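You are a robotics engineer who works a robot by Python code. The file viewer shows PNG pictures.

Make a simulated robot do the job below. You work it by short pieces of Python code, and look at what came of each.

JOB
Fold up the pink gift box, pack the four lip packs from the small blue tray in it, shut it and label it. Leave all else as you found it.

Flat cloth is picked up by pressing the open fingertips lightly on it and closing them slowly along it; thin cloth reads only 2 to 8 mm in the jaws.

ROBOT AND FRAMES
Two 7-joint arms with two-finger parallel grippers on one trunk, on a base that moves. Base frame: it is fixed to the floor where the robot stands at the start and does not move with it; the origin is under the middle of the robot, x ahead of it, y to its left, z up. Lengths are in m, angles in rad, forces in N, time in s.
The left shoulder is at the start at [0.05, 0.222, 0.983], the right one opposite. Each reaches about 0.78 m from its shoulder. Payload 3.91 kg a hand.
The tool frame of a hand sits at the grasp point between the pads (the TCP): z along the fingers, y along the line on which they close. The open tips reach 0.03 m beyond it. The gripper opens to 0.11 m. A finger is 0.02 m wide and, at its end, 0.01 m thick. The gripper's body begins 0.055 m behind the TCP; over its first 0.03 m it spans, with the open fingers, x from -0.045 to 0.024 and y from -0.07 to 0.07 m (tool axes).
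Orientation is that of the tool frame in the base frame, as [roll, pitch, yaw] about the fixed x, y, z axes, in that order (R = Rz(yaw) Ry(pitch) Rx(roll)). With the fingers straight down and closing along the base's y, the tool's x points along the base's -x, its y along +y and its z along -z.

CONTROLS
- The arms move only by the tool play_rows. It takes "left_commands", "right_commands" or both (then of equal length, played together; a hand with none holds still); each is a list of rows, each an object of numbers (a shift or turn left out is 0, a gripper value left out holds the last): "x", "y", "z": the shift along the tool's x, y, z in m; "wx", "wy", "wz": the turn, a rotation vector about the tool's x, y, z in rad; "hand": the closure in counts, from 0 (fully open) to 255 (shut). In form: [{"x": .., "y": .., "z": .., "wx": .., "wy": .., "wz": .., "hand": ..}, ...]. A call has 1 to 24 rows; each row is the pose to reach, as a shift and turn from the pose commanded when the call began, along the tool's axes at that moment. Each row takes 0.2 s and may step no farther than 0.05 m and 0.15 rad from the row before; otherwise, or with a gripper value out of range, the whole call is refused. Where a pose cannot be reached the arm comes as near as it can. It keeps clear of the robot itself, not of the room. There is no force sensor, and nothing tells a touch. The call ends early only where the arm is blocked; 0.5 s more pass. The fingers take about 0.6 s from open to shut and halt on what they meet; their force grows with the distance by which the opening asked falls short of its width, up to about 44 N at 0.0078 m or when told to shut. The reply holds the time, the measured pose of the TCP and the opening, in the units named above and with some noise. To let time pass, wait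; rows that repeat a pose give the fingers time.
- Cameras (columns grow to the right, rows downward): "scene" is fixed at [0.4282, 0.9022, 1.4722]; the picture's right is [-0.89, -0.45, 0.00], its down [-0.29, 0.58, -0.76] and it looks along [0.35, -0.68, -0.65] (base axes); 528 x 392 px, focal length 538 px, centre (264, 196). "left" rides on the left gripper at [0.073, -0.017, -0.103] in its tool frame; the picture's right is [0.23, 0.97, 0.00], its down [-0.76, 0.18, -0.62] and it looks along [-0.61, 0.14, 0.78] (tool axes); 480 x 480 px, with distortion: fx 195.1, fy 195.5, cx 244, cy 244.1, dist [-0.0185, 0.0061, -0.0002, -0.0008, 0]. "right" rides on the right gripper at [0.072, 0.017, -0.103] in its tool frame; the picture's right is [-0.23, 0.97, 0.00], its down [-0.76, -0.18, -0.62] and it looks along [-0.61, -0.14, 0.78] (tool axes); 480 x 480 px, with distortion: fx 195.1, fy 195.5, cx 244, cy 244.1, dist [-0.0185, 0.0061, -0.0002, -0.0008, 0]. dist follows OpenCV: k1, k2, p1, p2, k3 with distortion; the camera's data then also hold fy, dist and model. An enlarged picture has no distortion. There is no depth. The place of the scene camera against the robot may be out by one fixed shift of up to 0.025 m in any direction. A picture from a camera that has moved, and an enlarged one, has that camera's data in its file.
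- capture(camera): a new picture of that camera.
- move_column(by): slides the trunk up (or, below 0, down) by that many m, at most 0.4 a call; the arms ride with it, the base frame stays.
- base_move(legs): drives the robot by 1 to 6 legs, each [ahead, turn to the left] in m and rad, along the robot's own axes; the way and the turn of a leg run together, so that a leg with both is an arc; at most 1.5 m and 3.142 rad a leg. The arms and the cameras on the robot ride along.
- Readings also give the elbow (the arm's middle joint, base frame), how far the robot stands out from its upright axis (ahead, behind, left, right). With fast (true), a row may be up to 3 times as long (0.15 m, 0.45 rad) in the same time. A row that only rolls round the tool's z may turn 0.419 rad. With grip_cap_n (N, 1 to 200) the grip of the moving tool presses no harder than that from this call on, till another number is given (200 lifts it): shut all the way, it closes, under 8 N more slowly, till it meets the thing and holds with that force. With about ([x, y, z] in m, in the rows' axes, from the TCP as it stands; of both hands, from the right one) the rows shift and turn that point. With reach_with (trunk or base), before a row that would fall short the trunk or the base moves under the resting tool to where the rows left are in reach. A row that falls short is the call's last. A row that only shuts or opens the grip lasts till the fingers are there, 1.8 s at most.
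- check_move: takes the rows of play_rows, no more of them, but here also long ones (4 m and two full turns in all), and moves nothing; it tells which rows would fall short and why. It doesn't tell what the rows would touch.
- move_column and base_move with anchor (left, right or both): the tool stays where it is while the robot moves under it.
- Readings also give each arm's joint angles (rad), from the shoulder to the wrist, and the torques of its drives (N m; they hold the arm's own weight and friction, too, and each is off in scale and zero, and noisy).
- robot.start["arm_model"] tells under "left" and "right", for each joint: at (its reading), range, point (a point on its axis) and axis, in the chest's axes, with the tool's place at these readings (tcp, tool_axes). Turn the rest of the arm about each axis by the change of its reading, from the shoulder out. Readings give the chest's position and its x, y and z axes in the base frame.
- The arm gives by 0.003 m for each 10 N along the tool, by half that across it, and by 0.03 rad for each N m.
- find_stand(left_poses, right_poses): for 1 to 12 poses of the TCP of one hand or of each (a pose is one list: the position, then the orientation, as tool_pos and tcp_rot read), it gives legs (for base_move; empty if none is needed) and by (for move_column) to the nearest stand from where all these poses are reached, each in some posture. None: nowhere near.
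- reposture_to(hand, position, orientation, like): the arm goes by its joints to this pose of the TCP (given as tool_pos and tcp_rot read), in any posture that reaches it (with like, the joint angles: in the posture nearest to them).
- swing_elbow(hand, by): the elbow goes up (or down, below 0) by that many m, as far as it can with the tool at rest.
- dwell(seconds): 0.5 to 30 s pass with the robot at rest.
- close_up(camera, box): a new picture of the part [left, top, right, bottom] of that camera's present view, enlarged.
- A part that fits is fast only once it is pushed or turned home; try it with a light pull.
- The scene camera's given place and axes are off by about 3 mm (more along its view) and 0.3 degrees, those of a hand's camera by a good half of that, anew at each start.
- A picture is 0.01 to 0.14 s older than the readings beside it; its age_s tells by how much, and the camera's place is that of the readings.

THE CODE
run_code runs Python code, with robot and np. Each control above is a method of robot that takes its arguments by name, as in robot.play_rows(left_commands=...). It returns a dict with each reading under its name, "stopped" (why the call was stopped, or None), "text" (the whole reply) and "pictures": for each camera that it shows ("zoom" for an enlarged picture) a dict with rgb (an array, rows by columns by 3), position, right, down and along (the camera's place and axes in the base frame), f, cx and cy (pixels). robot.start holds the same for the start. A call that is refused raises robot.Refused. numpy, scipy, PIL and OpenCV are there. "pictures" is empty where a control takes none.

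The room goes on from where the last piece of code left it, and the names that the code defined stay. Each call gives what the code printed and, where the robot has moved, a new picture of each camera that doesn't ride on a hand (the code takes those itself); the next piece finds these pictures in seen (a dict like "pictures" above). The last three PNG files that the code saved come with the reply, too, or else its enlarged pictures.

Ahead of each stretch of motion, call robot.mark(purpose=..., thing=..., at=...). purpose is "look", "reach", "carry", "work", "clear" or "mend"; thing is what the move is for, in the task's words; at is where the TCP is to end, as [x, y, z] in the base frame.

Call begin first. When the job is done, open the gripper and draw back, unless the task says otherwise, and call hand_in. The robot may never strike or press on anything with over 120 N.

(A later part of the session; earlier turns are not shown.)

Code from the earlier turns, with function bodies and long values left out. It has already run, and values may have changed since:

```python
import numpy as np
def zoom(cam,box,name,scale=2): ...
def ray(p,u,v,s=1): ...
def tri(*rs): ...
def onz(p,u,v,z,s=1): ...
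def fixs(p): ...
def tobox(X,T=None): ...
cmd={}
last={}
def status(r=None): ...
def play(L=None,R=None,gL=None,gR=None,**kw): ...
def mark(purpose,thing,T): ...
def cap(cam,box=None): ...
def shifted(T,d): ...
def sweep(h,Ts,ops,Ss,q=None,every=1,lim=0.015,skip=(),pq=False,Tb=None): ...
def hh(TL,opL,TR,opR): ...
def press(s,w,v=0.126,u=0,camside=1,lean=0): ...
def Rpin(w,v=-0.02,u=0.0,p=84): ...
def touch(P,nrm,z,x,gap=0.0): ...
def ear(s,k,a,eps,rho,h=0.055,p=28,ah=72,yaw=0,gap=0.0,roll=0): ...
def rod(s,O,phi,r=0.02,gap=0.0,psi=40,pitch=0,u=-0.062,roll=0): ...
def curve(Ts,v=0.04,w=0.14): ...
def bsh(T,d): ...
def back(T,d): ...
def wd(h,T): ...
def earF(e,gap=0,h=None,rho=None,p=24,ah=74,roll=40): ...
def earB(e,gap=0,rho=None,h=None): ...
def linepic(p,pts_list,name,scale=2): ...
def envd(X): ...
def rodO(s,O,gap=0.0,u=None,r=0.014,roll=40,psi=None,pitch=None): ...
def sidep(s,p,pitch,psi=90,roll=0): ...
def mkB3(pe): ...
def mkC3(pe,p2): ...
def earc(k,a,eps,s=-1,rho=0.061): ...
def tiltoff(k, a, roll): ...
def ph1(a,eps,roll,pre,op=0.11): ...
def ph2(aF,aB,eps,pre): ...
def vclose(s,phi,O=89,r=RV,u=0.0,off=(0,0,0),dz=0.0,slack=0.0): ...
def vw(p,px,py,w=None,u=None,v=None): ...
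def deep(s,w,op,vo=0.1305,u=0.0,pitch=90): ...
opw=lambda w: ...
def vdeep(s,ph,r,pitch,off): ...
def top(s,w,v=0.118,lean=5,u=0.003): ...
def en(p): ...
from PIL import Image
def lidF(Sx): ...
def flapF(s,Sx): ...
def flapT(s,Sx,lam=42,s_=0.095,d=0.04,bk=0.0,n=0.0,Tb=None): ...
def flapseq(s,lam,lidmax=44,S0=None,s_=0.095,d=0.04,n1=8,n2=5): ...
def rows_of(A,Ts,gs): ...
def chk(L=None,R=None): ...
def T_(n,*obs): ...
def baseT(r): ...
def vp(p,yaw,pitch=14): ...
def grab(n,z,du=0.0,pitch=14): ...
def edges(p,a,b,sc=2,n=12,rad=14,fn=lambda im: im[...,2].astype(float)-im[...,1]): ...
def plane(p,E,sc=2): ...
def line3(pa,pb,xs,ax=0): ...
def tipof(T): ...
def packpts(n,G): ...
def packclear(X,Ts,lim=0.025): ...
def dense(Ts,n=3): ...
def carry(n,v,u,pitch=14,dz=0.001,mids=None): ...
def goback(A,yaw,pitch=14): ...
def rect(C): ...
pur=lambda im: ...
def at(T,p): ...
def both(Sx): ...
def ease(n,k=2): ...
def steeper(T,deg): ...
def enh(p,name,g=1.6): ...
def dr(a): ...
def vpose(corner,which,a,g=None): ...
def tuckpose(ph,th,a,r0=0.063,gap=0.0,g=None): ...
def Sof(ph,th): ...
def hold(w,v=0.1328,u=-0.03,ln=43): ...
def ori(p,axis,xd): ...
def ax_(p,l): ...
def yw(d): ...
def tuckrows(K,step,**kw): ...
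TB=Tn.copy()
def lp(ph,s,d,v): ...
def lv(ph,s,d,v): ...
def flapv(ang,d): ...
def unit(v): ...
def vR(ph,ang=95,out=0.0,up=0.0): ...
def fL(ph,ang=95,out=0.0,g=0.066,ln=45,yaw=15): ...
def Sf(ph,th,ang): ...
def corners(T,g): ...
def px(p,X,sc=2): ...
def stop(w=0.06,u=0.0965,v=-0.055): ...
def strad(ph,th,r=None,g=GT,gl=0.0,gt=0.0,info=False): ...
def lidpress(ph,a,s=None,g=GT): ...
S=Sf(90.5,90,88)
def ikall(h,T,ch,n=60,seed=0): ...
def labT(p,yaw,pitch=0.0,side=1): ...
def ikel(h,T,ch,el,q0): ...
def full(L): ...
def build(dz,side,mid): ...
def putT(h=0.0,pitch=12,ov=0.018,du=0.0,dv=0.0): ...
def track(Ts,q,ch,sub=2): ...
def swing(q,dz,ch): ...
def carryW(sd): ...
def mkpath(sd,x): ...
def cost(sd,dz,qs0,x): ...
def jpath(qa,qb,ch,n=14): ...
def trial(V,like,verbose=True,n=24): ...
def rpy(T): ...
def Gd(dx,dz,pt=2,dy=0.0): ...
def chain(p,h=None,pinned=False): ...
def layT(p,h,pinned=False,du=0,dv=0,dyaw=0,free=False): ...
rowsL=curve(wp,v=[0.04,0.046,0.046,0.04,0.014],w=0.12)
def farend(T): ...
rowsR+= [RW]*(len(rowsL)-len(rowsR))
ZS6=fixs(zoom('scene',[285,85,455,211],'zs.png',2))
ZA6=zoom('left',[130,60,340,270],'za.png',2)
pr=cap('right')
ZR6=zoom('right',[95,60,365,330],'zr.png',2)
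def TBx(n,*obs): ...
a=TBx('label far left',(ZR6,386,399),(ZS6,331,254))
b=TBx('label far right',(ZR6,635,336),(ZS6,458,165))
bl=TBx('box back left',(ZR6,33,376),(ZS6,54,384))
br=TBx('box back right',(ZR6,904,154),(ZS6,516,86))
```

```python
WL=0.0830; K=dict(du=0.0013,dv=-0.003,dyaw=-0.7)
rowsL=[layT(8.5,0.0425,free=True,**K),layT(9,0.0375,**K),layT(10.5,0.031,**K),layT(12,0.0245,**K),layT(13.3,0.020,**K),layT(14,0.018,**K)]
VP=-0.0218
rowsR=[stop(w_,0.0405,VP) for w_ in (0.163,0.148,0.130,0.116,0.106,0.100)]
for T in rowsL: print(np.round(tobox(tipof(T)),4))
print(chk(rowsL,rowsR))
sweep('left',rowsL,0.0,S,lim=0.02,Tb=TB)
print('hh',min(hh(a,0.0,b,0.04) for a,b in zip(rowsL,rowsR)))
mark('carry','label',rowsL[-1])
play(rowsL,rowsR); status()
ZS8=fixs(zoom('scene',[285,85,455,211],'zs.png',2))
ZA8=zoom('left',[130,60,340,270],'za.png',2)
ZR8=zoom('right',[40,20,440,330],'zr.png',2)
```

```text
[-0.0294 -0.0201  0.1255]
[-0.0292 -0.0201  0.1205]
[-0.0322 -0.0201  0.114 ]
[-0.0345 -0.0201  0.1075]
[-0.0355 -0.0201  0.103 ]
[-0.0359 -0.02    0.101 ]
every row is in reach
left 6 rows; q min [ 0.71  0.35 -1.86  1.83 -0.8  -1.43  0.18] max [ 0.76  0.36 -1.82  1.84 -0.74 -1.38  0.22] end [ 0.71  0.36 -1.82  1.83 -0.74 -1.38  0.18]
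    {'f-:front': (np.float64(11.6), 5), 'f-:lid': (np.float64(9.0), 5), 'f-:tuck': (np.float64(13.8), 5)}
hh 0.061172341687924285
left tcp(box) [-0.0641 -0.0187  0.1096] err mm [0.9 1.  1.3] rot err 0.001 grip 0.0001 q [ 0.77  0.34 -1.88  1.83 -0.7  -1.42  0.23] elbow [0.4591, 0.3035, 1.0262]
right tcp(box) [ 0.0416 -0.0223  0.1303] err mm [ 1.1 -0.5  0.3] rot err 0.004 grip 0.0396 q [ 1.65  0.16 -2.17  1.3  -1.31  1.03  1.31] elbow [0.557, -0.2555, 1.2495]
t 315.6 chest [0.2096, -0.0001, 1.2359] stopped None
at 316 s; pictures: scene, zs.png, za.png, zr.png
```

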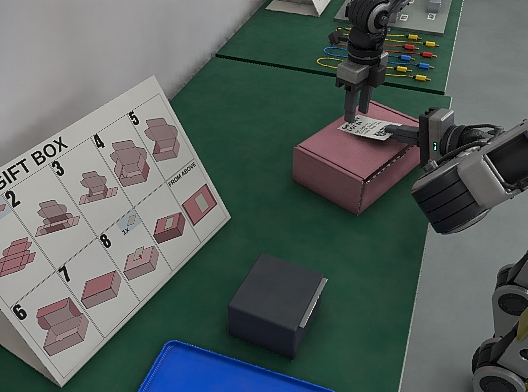

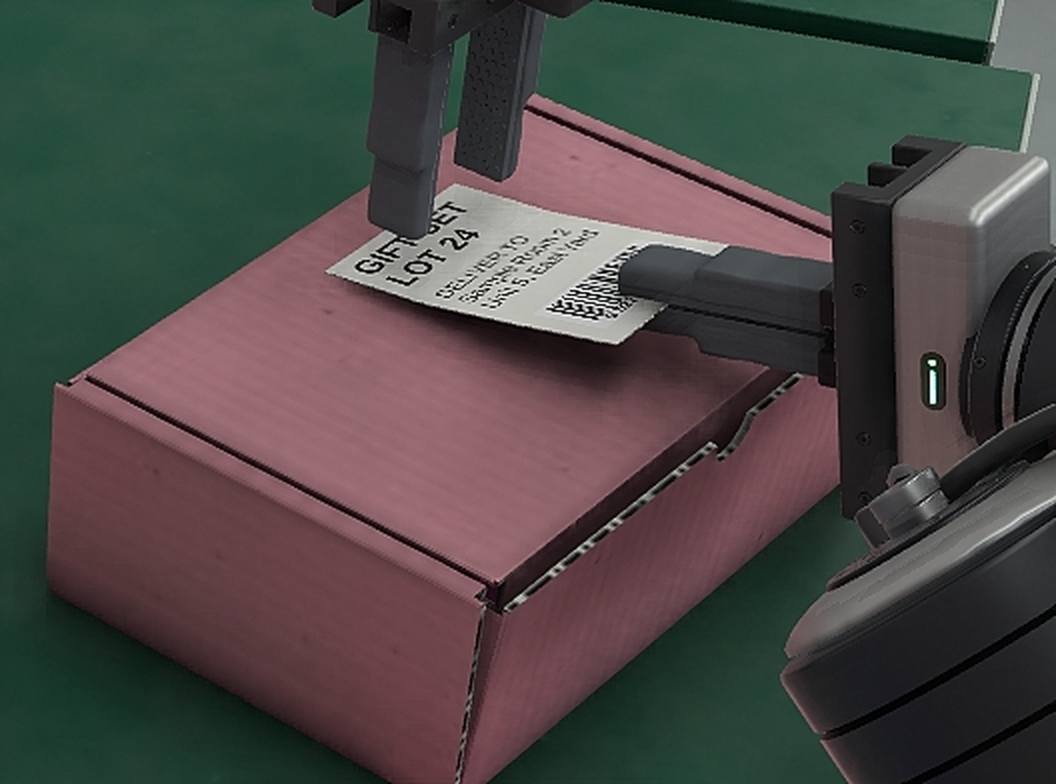

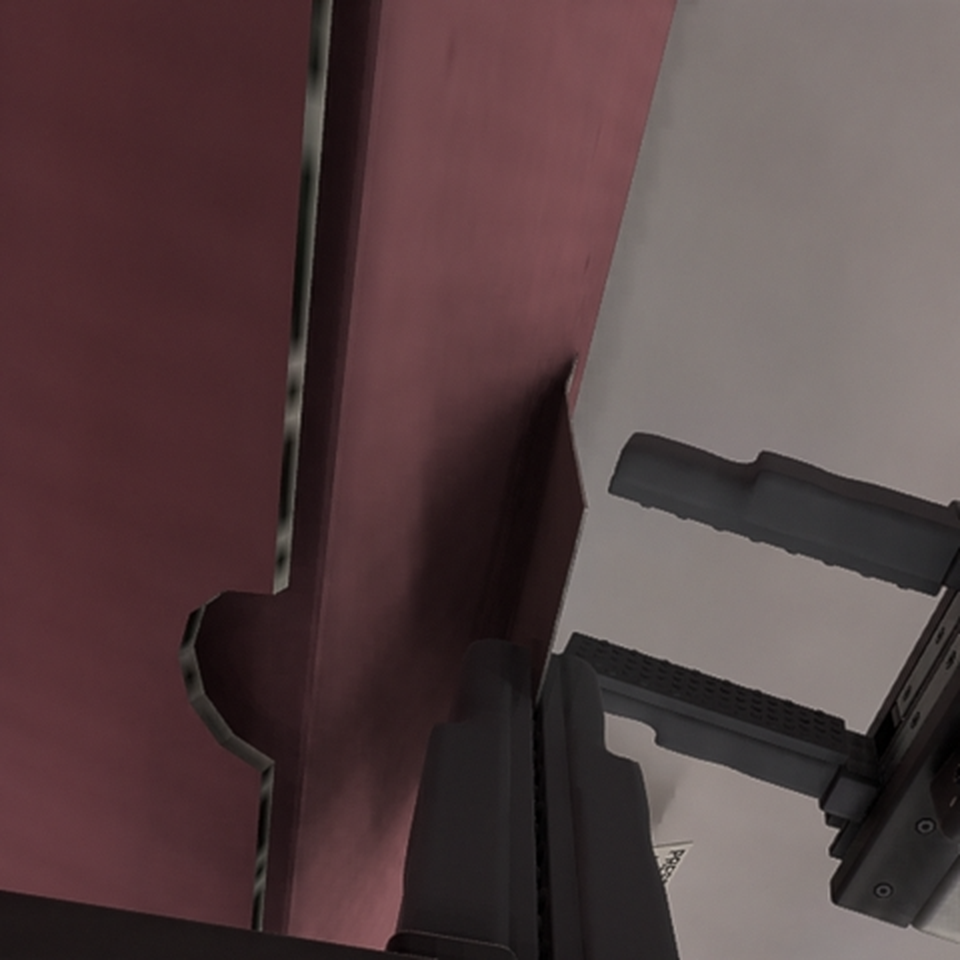

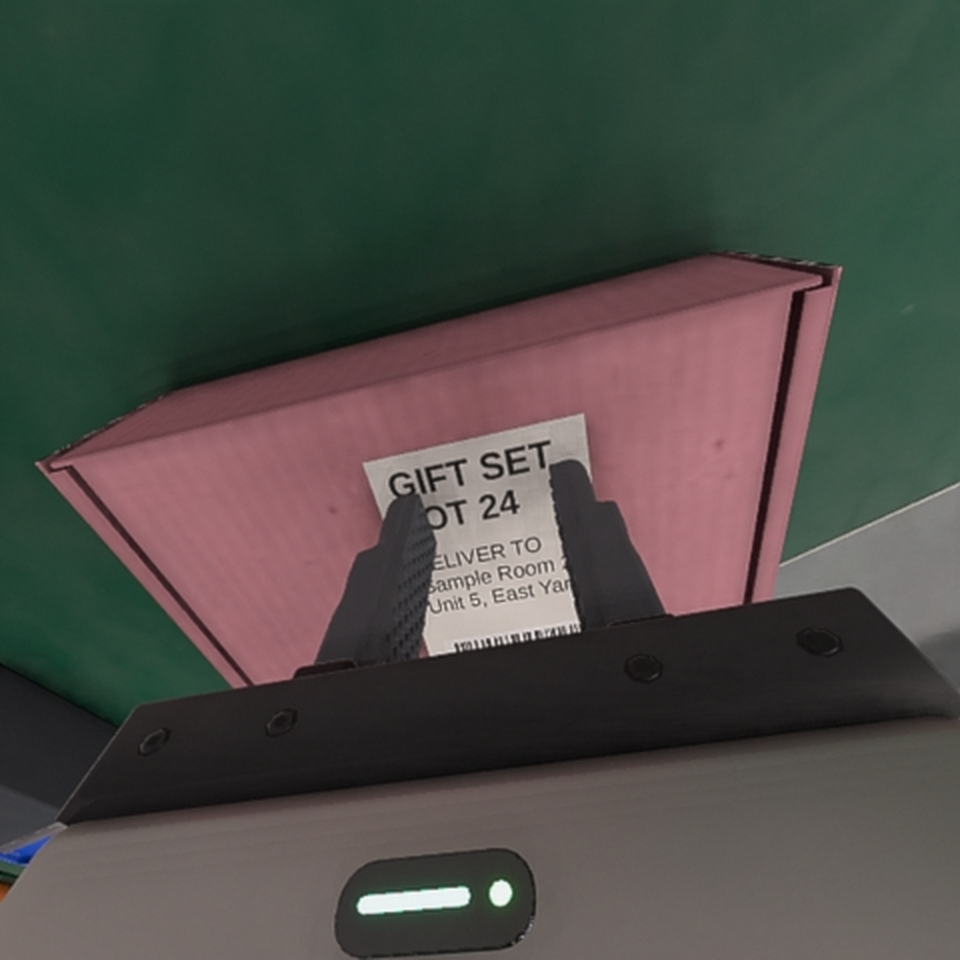

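```python
a=TBx('label far left',(ZR8,362,463),(ZS8,325,272))
b=TBx('label far right',(ZR8,583,414),(ZS8,455,183))
bl=TBx('box back left',(ZR8,35,463),(ZS6,54,384))
br=TBx('box back right',(ZR8,842,267),(ZS6,516,86))
ev=(bl-br)[:2]; ev/=np.linalg.norm(ev); eu=np.array([ev[1],-ev[0]]); o=(bl+br)[:2]/2
for n_,X in(('a',a),('b',b),('mid',(a+b)/2)): print(n_,round((X[:2]-o)@eu+0.083,4),round((X[:2]-o)@ev,4))
print('rel yaw',np.degrees(np.arctan2(b[0]-a[0],a[1]-b[1]))-np.degrees(np.arctan2(br[0]-bl[0],bl[1]-br[1])))
```

```text
label far left [0.0603 0.0168 0.0833] [1.4 1.4]
label far right [ 0.0592 -0.0585  0.0835] [1.5 1.5]
box back left [0.0869 0.1264 0.0825] [0.5 0.5]
box back right [ 0.0817 -0.1314  0.0817] [1.5 1.5]
a 0.0586 0.0188
b 0.0591 -0.0565
mid 0.0589 -0.0189
rel yaw 0.33654629384173107
at 316 s; pictures: none, as the robot has not moved
```

```python
rowsR=[stop(w_,0.0395,VP) for w_ in (0.092,0.0865,0.0835,0.0812)]
print(chk(None,rowsR))
mark('work','label',rowsR[-1])
q0=np.array(last['r']['right_joint torques'])
play(None,rowsR); status()
print(np.round(np.array(last['r']['right_joint torques'])-q0,2))
ZS9=fixs(zoom('scene',[285,85,455,211],'zs.png',2))
ZA9=zoom('left',[130,60,340,270],'za.png',2)
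ZR9=zoom('right',[40,20,440,330],'zr.png',2)
```

```text
every row is in reach
left tcp(box) [-0.064  -0.0186  0.1097] err mm [0.9 1.1 1.4] rot err 0.001 grip 0.0001 q [ 0.77  0.34 -1.88  1.83 -0.7  -1.42  0.23] elbow [0.4591, 0.3035, 1.0262]
right tcp(box) [ 0.0401 -0.022   0.1127] err mm [ 0.6 -0.2  1.5] rot err 0.004 grip 0.04 q [ 1.61  0.15 -2.18  1.28 -1.33  1.    1.31] elbow [0.555, -0.2522, 1.2358]
t 316.6 chest [0.2094, -0.0002, 1.236] stopped None
[-1.48  0.44 -0.57  0.91  0.12 -0.12 -0.01]
at 317 s; pictures: scene, zs.png, za.png, zr.png
```

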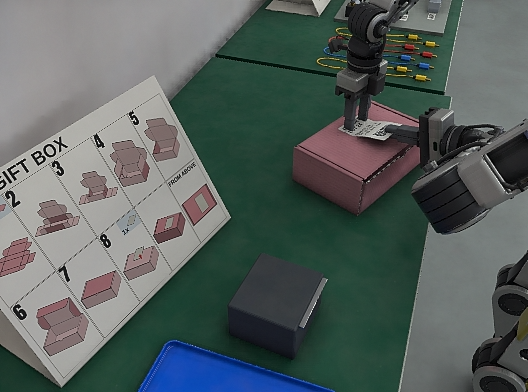

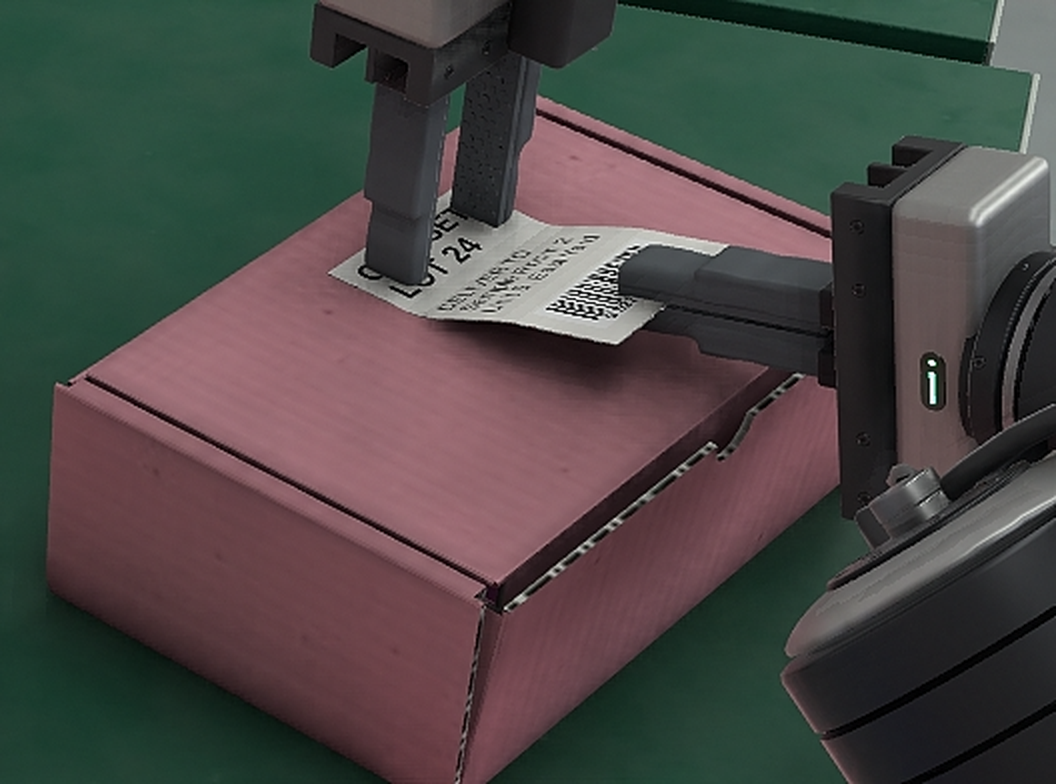

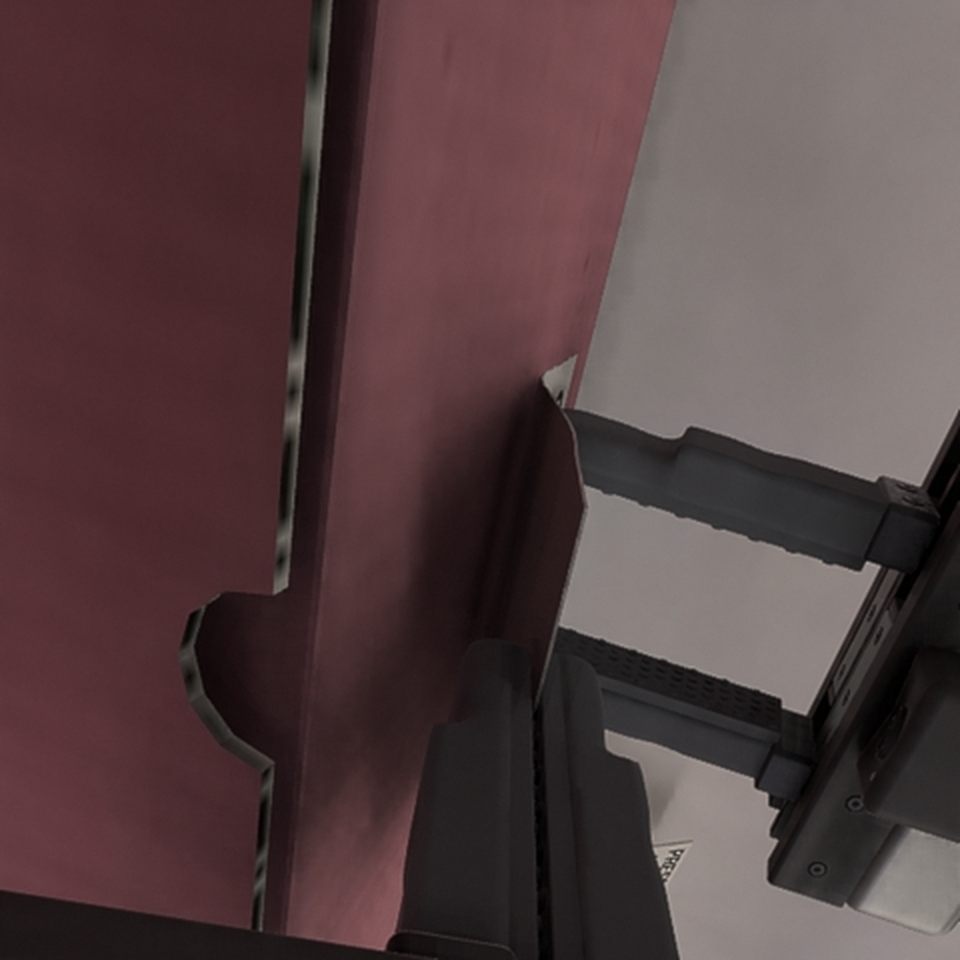

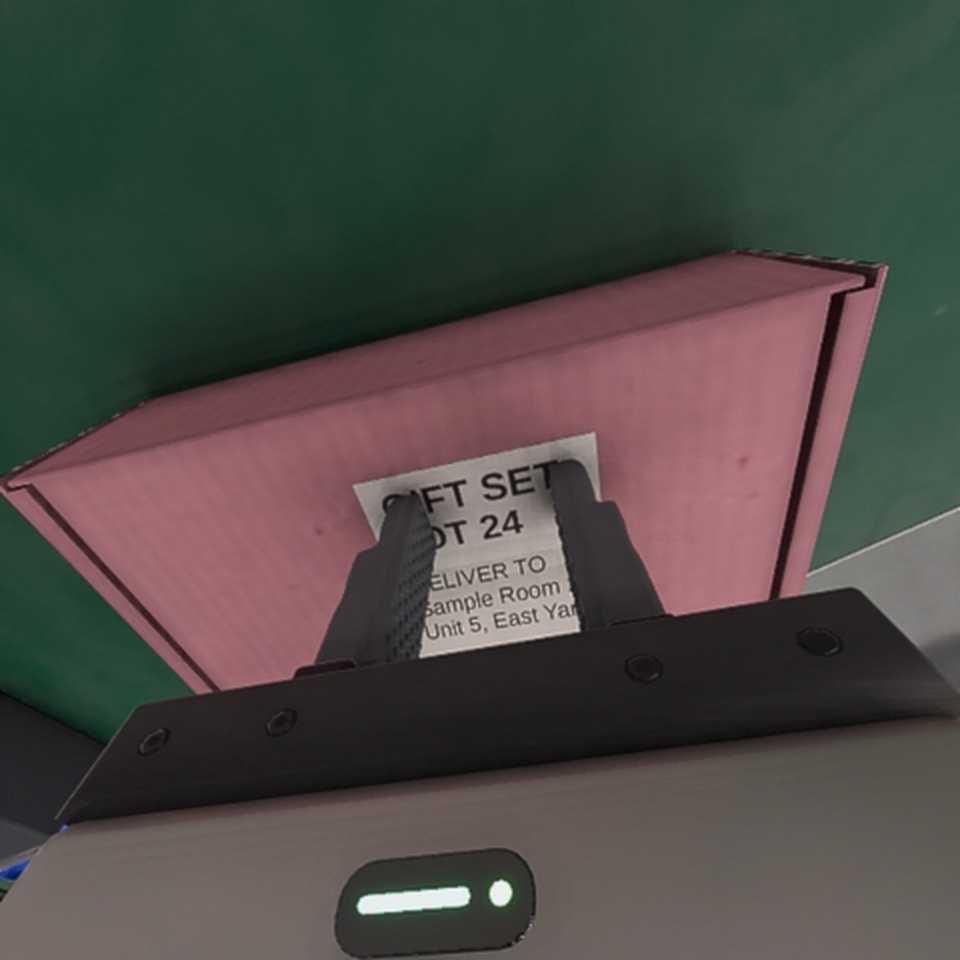

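```python
A=cmd['left'].copy()
ev_=TB[:3,1]
rowsL=[A,back(A,0.008),back(A,0.022),back(A,0.045),shifted(back(A,0.075),[0,0,0.004]),shifted(back(A,0.105),ev_*0.015+np.array([0,0,0.012])),shifted(back(A,0.125),ev_*0.04+np.array([0,0,0.022])),shifted(back(A,0.133),ev_*0.06+np.array([0,0,0.028]))]
ops=[0.01]*6+[0.11]*2
print(chk(rowsL))
sweep('left',rowsL,[0.01]*5+[0.11]*3,S,lim=0.03,Tb=TB)
for T in rowsL: print(np.round(tobox(tipof(T)),3),round(wd('left',T),3))
RP=stop(0.0797,0.0395,VP)
if 'every row' in chk(rowsL):
    mark('work','label',RP); play(None,[RP]); print(np.round(np.array(last['r']['right_joint torques'])-q0,2))
    mark('clear','label',rowsL[-1])
    play(rowsL,gL={0:0.010,6:0.11}); status()
    ZS9=fixs(zoom('scene',[285,85,455,211],'zs.png',2))
    pl=cap('left'); Image.fromarray(pl['rgb']).resize((960,960),Image.LANCZOS).save('l.png')
```

```text
left hand would fall short: row 6, 7, 8 (row 6: the arm would meet the robot's body; short by 0.032 m and 0.0 rad; the last pose is in reach with the 
left 8 rows; q min [ 0.47  0.35 -1.87  1.83 -1.04 -1.55  0.  ] max [ 0.75  0.73 -1.84  2.35 -0.71 -1.41  0.22] end [ 0.47  0.73 -1.84  2.35 -1.04 -1.49  0.01]
    {'f+:lid': (np.float64(24.9), 0), 'f-:front': (np.float64(7.1), 0), 'f-:lid': (np.float64(4.2), 0), 'f-:tuck': (np.float64(8.8), 1)}
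[-0.036 -0.02   0.101] 0.389
[-0.044 -0.02   0.103] 0.383
[-0.057 -0.02   0.106] 0.374
[-0.08  -0.02   0.112] 0.359
[-0.109 -0.019  0.123] 0.337
[-0.138 -0.004  0.138] 0.308
[-0.157  0.021  0.153] 0.279
[-0.165  0.042  0.161] 0.263
at 317 s; pictures: scene
```

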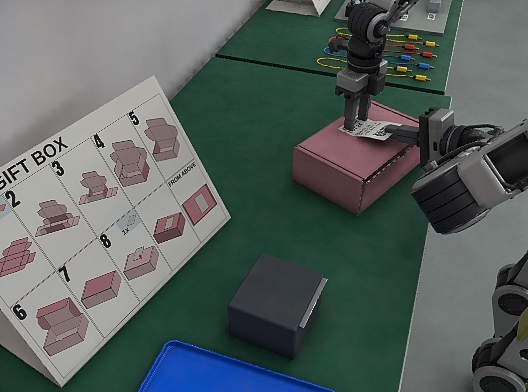

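```python
END=labT([0.590,0.235,0.965],-8,14,1)
B3=back(A,0.042)
tail=curve([B3,shifted(back(A,0.055),ev_*0.03+np.array([0,0,0.012])),labT([0.592,0.12,0.935],-14,14,1),END],v=[0.035,0.046,0.04],w=0.12)
rowsL=[A,back(A,0.008),back(A,0.022),B3]+tail
print(chk(rowsL),len(rowsL))
kop=6
sweep('left',rowsL,[0.01]*(kop)+[0.07]+[0.11]*(len(rowsL)-kop-1),S,lim=0.03,Tb=TB)
for T in rowsL: print(np.round(tobox(tipof(T)),3),round(wd('left',T),3), round(hh(T,0.11,RP,0.04),3))
```

```text
every row is in reach 11
left 11 rows; q min [ 0.66  0.35 -1.87  1.83 -0.95 -1.47  0.12] max [ 0.75  1.33 -1.81  2.39 -0.71 -1.16  0.42] end [ 0.72  1.33 -1.81  2.39 -0.95 -1.16  0.42]
    {'f+:lid': (np.float64(24.9), 0), 'f-:front': (np.float64(7.1), 0), 'f-:lid': (np.float64(4.2), 0), 'f-:tuck': (np.float64(8.8), 1)}
[-0.036 -0.02   0.101] 0.389 0.015
[-0.044 -0.02   0.103] 0.383 0.022
[-0.057 -0.02   0.106] 0.374 0.036
[-0.077 -0.02   0.111] 0.361 0.055
[-0.088  0.006  0.124] 0.335 0.067
[-0.095  0.042  0.135] 0.313 0.082
[-0.099  0.084  0.145] 0.294 0.105
[-0.107  0.123  0.154] 0.278 0.131
[-0.117  0.158  0.164] 0.266 0.162
[-0.126  0.192  0.173] 0.258 0.194
[-0.137  0.224  0.182] 0.252 0.226
at 317 s; pictures: scene
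```

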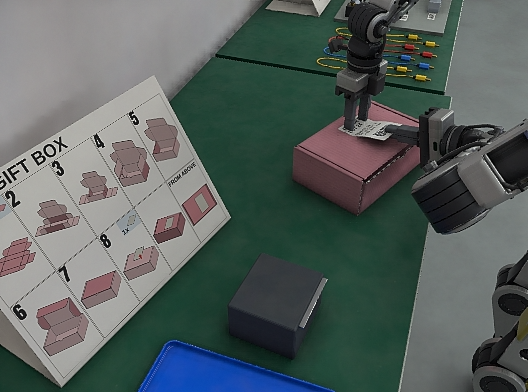

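```python
END=labT([0.570,0.255,0.935],-10,12,1)
tail=curve([B3,shifted(back(A,0.055),ev_*0.03+np.array([0,0,0.012])),labT([0.586,0.12,0.928],-14,13,1),END],v=[0.035,0.046,0.04],w=0.12)
rowsL=[A,back(A,0.008),back(A,0.022),B3]+tail
print(chk(rowsL),len(rowsL))
kop=8
sweep('left',rowsL,[0.01]*(kop-1)+[0.05,0.09]+[0.11]*(len(rowsL)-kop-1),S,lim=0.03,Tb=TB)
for T in rowsL: print(np.round(tobox(tipof(T)),3),round(wd('left',T),3))
if 'every row' in chk(rowsL):
    mark('work','label',RP); play(None,[RP]); print(np.round(np.array(last['r']['right_joint torques'])-q0,2))
    mark('clear','label',rowsL[-1])
    play(rowsL,gL={0:0.010,kop:0.11}); status()
    ZS9=fixs(zoom('scene',[285,85,455,211],'zs.png',2))
    pr=cap('right'); Image.fromarray(pr['rgb']).resize((960,960),Image.LANCZOS).save('r.png')
```

```text
every row is in reach 11
left 11 rows; q min [ 0.62  0.35 -1.87  1.83 -1.18 -1.47  0.12] max [ 0.75  1.35 -1.84  2.29 -0.71 -1.14  0.6 ] end [ 0.62  1.35 -1.85  2.27 -1.18 -1.14  0.6 ]
    {'f+:lid': (np.float64(24.9), 0), 'f-:front': (np.float64(7.1), 0), 'f-:lid': (np.float64(4.2), 0), 'f-:tuck': (np.float64(8.8), 1)}
[-0.036 -0.02   0.101] 0.389
[-0.044 -0.02   0.103] 0.383
[-0.057 -0.02   0.106] 0.374
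[-0.077 -0.02   0.111] 0.361
[-0.088  0.008  0.125] 0.334
[-0.097  0.047  0.135] 0.311
[-0.106  0.092  0.143] 0.294
[-0.117  0.133  0.147] 0.284
[-0.13   0.17   0.149] 0.28
[-0.144  0.206  0.151] 0.279
[-0.161  0.238  0.152] 0.282
[-3.4  -0.45 -0.85 -0.11 -0.04 -0.36 -0.1 ]
left tcp(box) [-0.1907  0.2341  0.1585] err mm [-0.3 -1.8  0.3] rot err 0.004 grip 0.11 q [ 0.88  1.32 -2.13  2.28 -1.16 -1.21  0.62] elbow [0.3258, 0.5066, 1.171]
right tcp(box) [ 0.0401 -0.0218  0.1126] err mm [ 0.6 -0.   2.9] rot err 0.005 grip 0.04 q [ 1.61  0.15 -2.18  1.27 -1.33  1.    1.31] elbow [0.555, -0.2522, 1.2358]
t 320.6 chest [0.2099, -0.0006, 1.2379] stopped None
at 321 s; pictures: scene, zs.png, r.png
```

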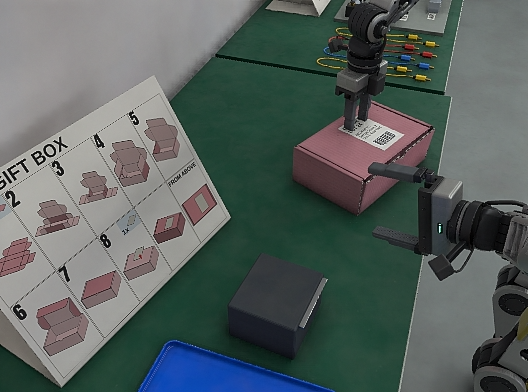

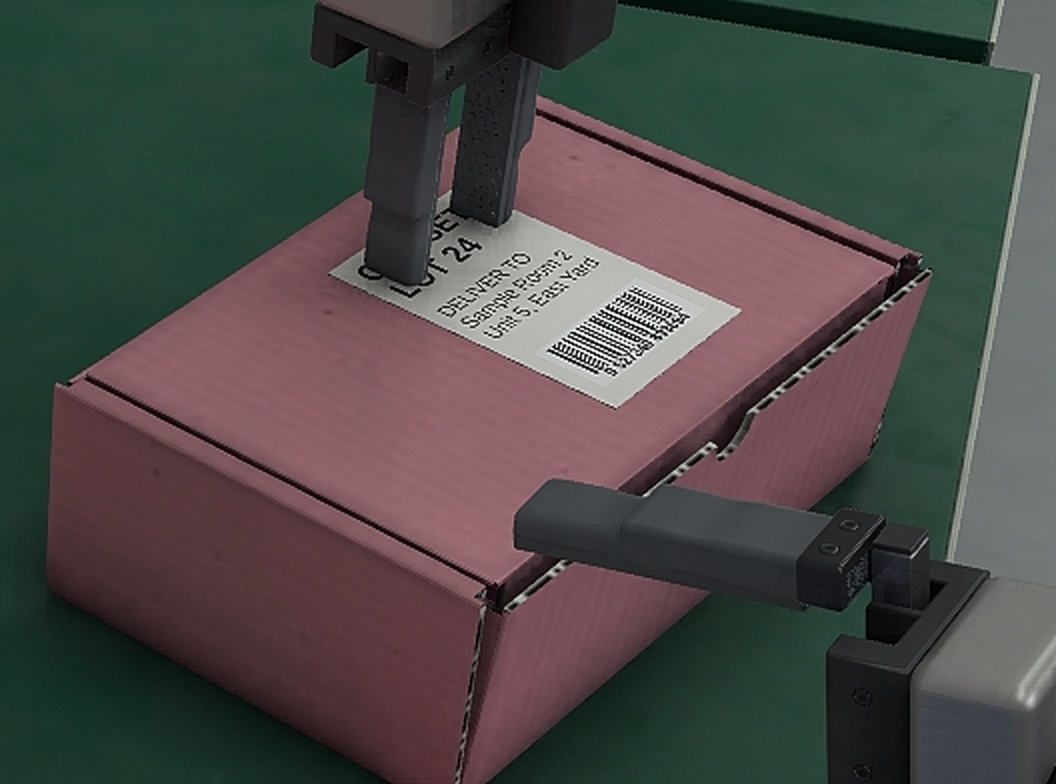

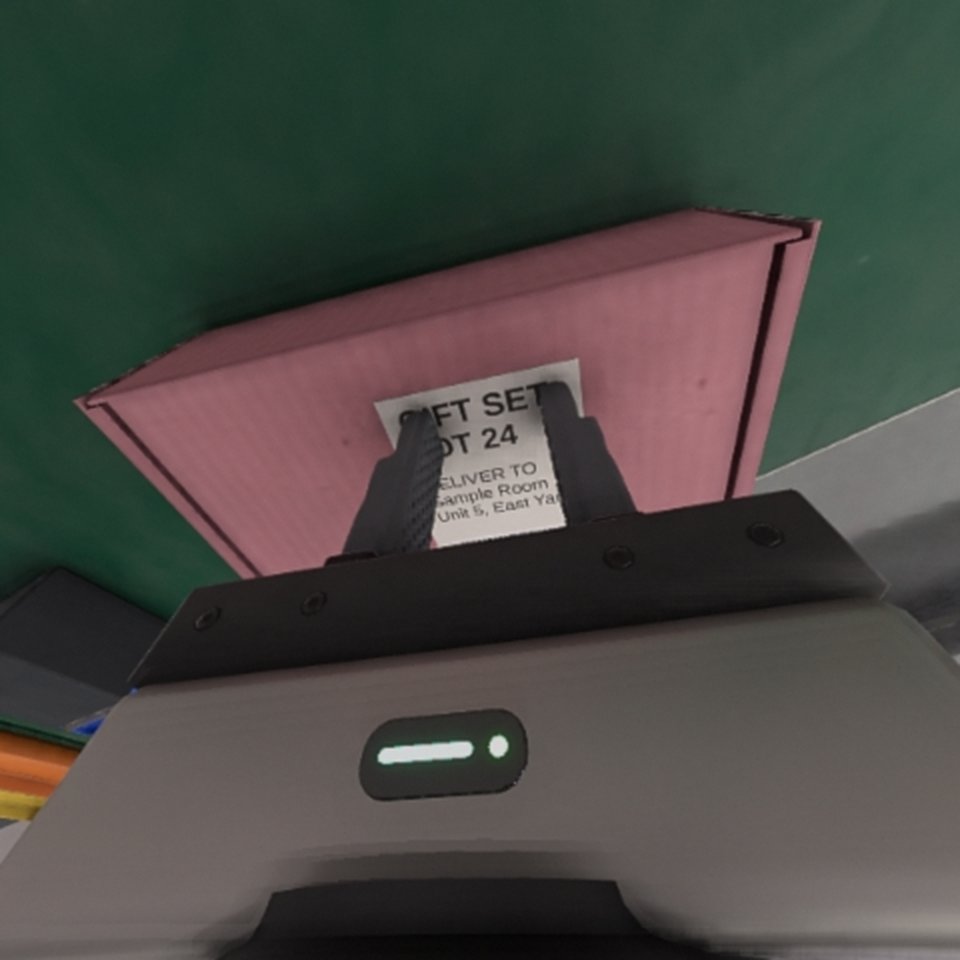

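```python
def hop(u0,u1,w=0.0797):
    return [stop(0.0875,u0,VP),stop(0.0935,u0+0.3*(u1-u0),VP),stop(0.0925,u0+0.85*(u1-u0),VP),stop(0.0865,u1,VP),stop(0.0825,u1,VP),stop(w,u1,VP)]
h1=hop(0.0395,0.0015); h2=hop(0.0015,-0.0365)
print(chk(None,h1+h2))
mark('work','label',h1[-1]); play(None,h1); status(); print(np.round(np.array(last['r']['right_joint torques'])-q0,2))
ZS10=fixs(zoom('scene',[285,85,455,211],'zs0.png',2))
mark('work','label',h2[-1]); play(None,h2); status(); print(np.round(np.array(last['r']['right_joint torques'])-q0,2))
ZS11=fixs(zoom('scene',[285,85,455,211],'zs.png',2))
pl=cap('left'); Image.fromarray(pl['rgb']).resize((960,960),Image.LANCZOS).save('l.png')
```

```text
every row is in reach
left tcp(box) [-0.1905  0.2341  0.1585] err mm [-0.1 -1.8  0.3] rot err 0.003 grip 0.11 q [ 0.88  1.32 -2.13  2.28 -1.16 -1.21  0.62] elbow [0.3258, 0.5066, 1.171]
right tcp(box) [ 0.0014 -0.0223  0.1118] err mm [-0.1 -0.5  2.1] rot err 0.005 grip 0.0398 q [ 1.64  0.16 -2.21  1.44 -1.39  0.96  1.47] elbow [0.5578, -0.2546, 1.2481]
t 322.2 chest [0.2102, -0.0005, 1.238] stopped None
[-1.76  0.34 -0.47  0.9   0.   -0.04 -0.01]
left tcp(box) [-0.1903  0.2341  0.1587] err mm [ 0.1 -1.8  0.5] rot err 0.003 grip 0.11 q [ 0.88  1.33 -2.13  2.28 -1.16 -1.21  0.62] elbow [0.3236, 0.5075, 1.1687]
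right tcp(box) [-0.0365 -0.0223  0.1114] err mm [-0.  -0.5  1.7] rot err 0.005 grip 0.0398 q [ 1.69  0.14 -2.25  1.59 -1.43  0.91  1.62] elbow [0.5572, -0.2507, 1.2559]
t 323.6 chest [0.2103, -0.0005, 1.2346] stopped None
[-1.99 -0.06 -0.06  0.44  0.02 -0.1  -0.11]
at 324 s; pictures: scene, zs0.png, zs.png, l.png
```

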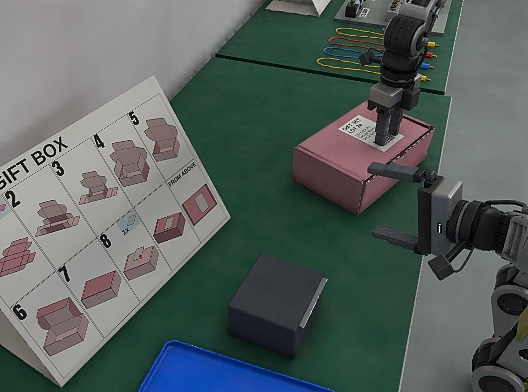

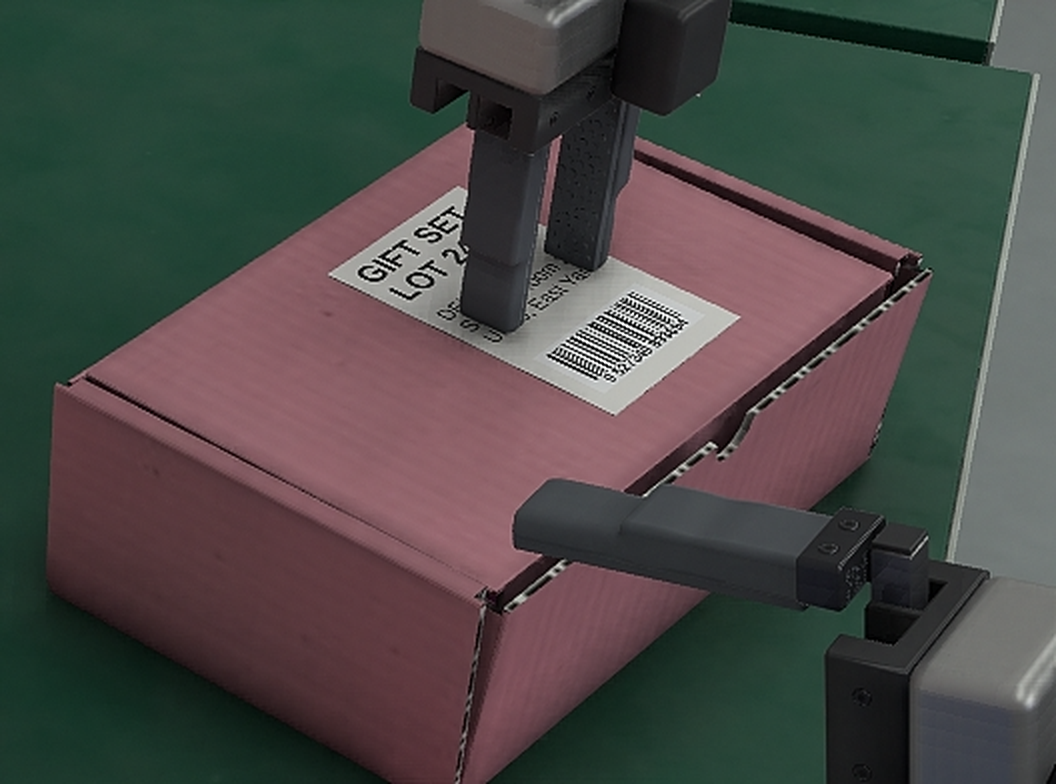

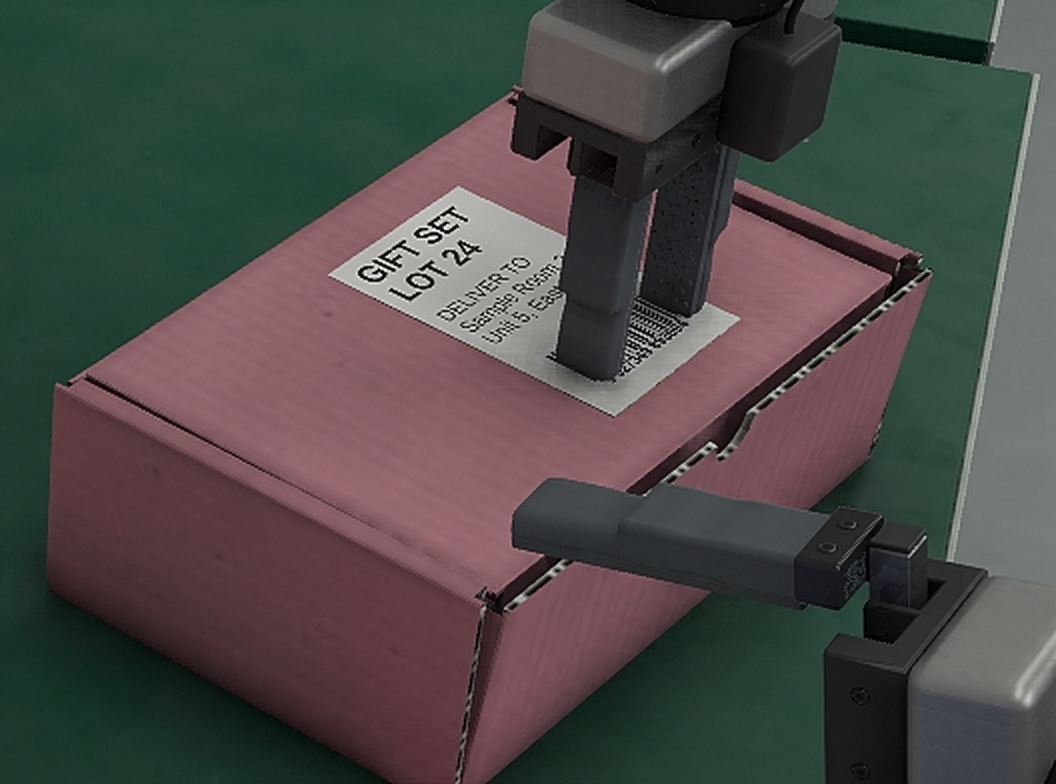

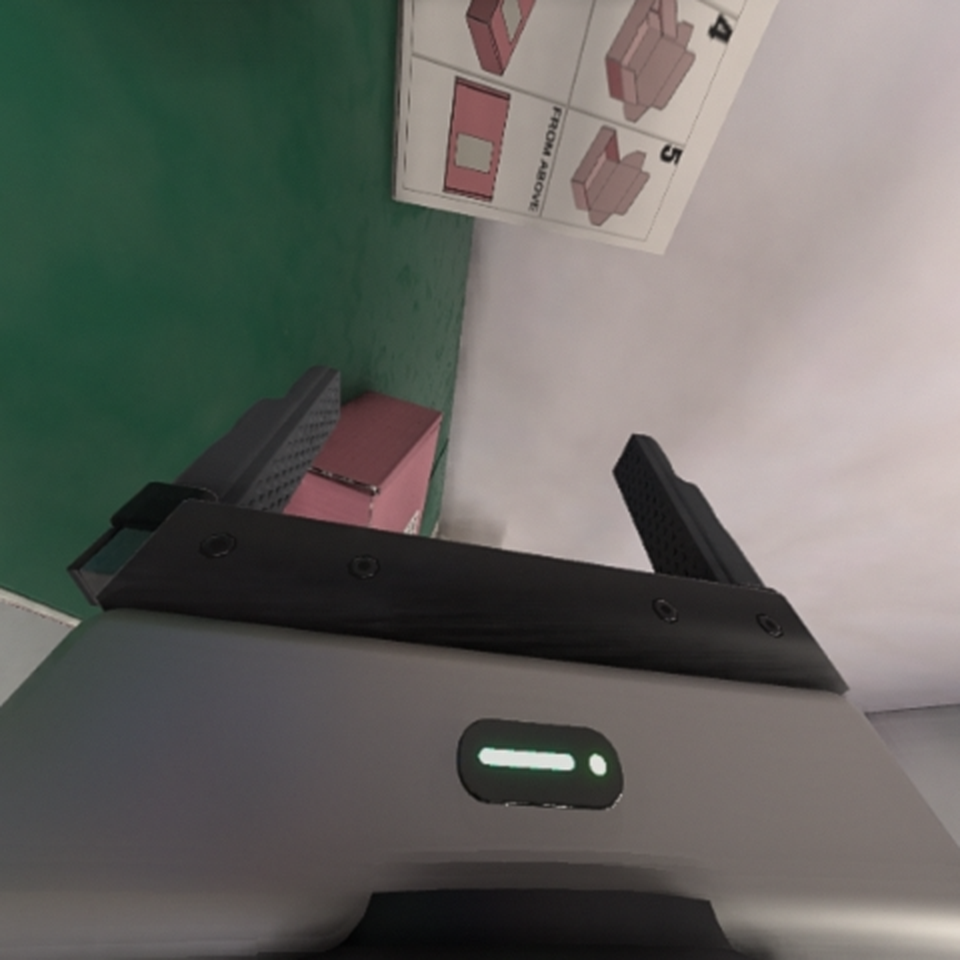

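```python
PF=stop(0.0785,-0.0365,VP)
up=curve([PF,stop(0.095,-0.0365,VP),stop(0.15,-0.036,-0.04),stop(0.22,-0.03,-0.11)],v=[0.012,0.035,0.04])
print(chk(None,[PF]+up),len(up))
if 'every row' in chk(None,[PF]+up):
    mark('work','label',PF); play(None,[PF]); status(); print(np.round(np.array(last['r']['right_joint torques'])-q0,2))
    mark('clear','pink gift box',up[-1]); play(None,up,gR={3:0.11}); status()
    ZS12=fixs(zoom('scene',[285,85,455,221],'zs.png',2))
    PR12=cap('right'); Image.fromarray(PR12['rgb']).resize((960,960),Image.LANCZOS).save('r.png')
```

```text
every row is in reach 6
left tcp(box) [-0.1905  0.234   0.1586] err mm [-0.1 -1.9  0.4] rot err 0.003 grip 0.11 q [ 0.88  1.33 -2.13  2.28 -1.16 -1.21  0.62] elbow [0.3225, 0.507, 1.1693]
right tcp(box) [-0.0365 -0.0221  0.1114] err mm [ 0.  -0.3  2.9] rot err 0.005 grip 0.0398 q [ 1.69  0.14 -2.25  1.59 -1.44  0.91  1.62] elbow [0.5572, -0.2507, 1.2559]
t 323.9 chest [0.21, -0.0005, 1.2347] stopped None
[-4.35 -0.06 -0.7   0.61 -0.04 -0.19 -0.02]
left tcp(box) [-0.1903  0.2343  0.1583] err mm [ 0.  -1.6  0.1] rot err 0.003 grip 0.11 q [ 0.88  1.33 -2.13  2.28 -1.16 -1.21  0.62] elbow [0.3225, 0.507, 1.1693]
right tcp(box) [-0.0293 -0.109   0.2498] err mm [ 0.7  1.  -0.2] rot err 0.004 grip 0.1101 q [ 2.03  0.52 -2.17  1.94 -1.3   1.11  1.5 ] elbow [0.5033, -0.3526, 1.345]
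t 325.6 chest [0.2105, -0.0003, 1.2346] stopped None
at 326 s; pictures: scene, zs.png, r.png
```

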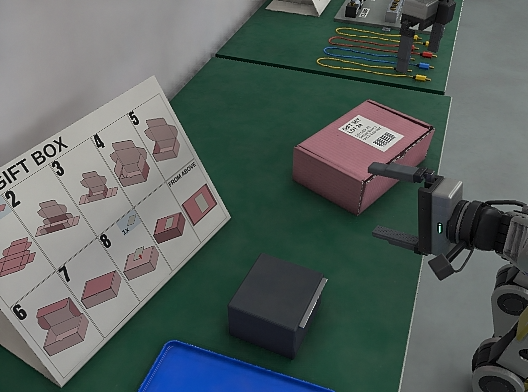

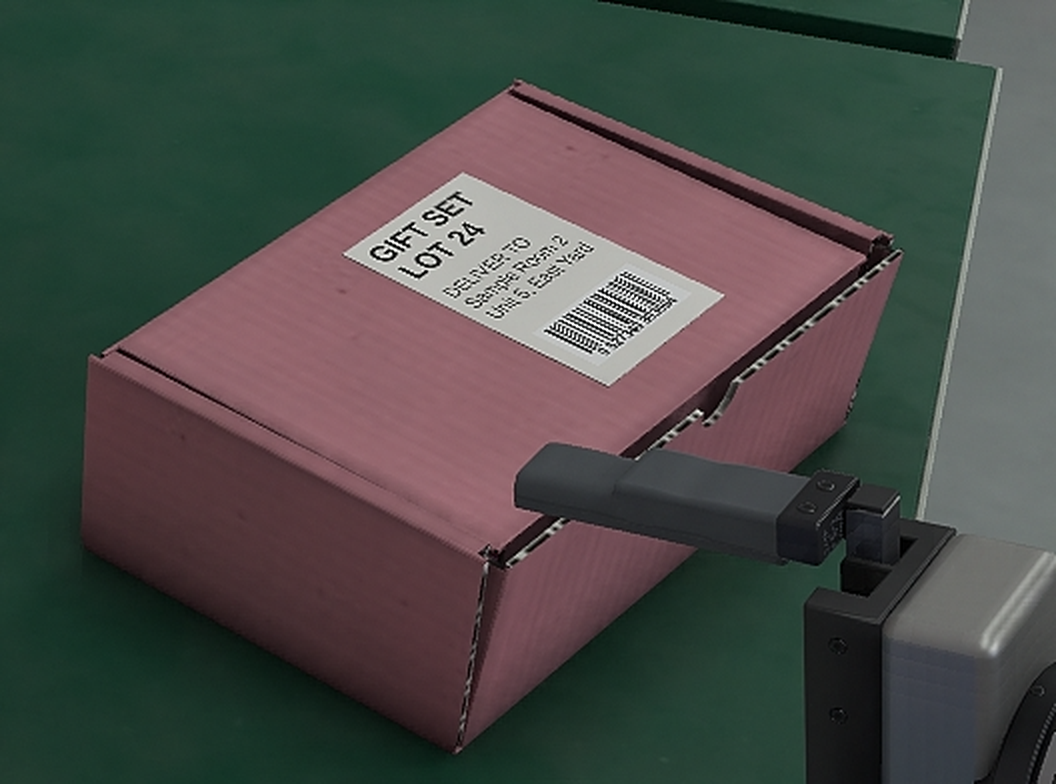

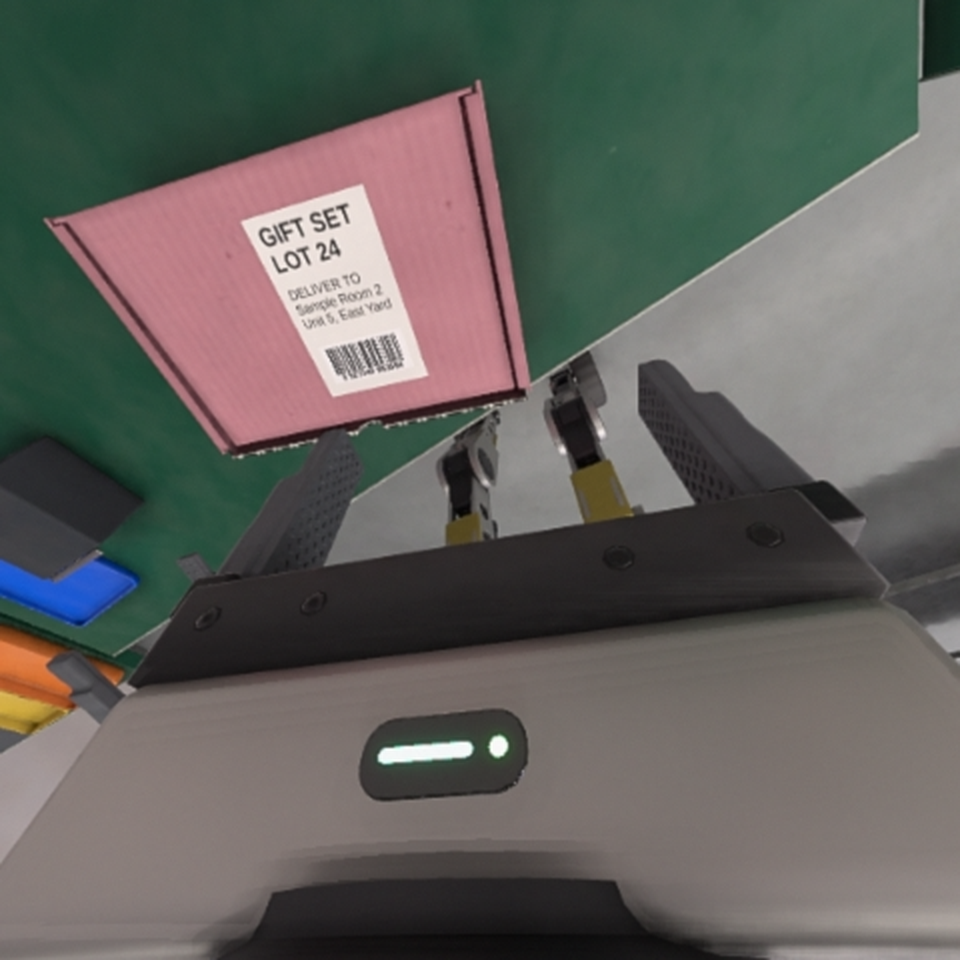

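```python
ZR12=zoom('right',[10,20,290,260],'zr.png',2)
p0=robot.start['pictures']['scene']['rgb']; p1=cap('scene')['rgb']
Image.fromarray(np.hstack([p0,p1])).resize((1584,588),Image.LANCZOS).save('cmp.png')
ZS13=fixs(zoom('scene',[335,150,420,220],'zs.png',2))
```

```text
at 326 s; pictures: zr.png, cmp.png, zs.png
```

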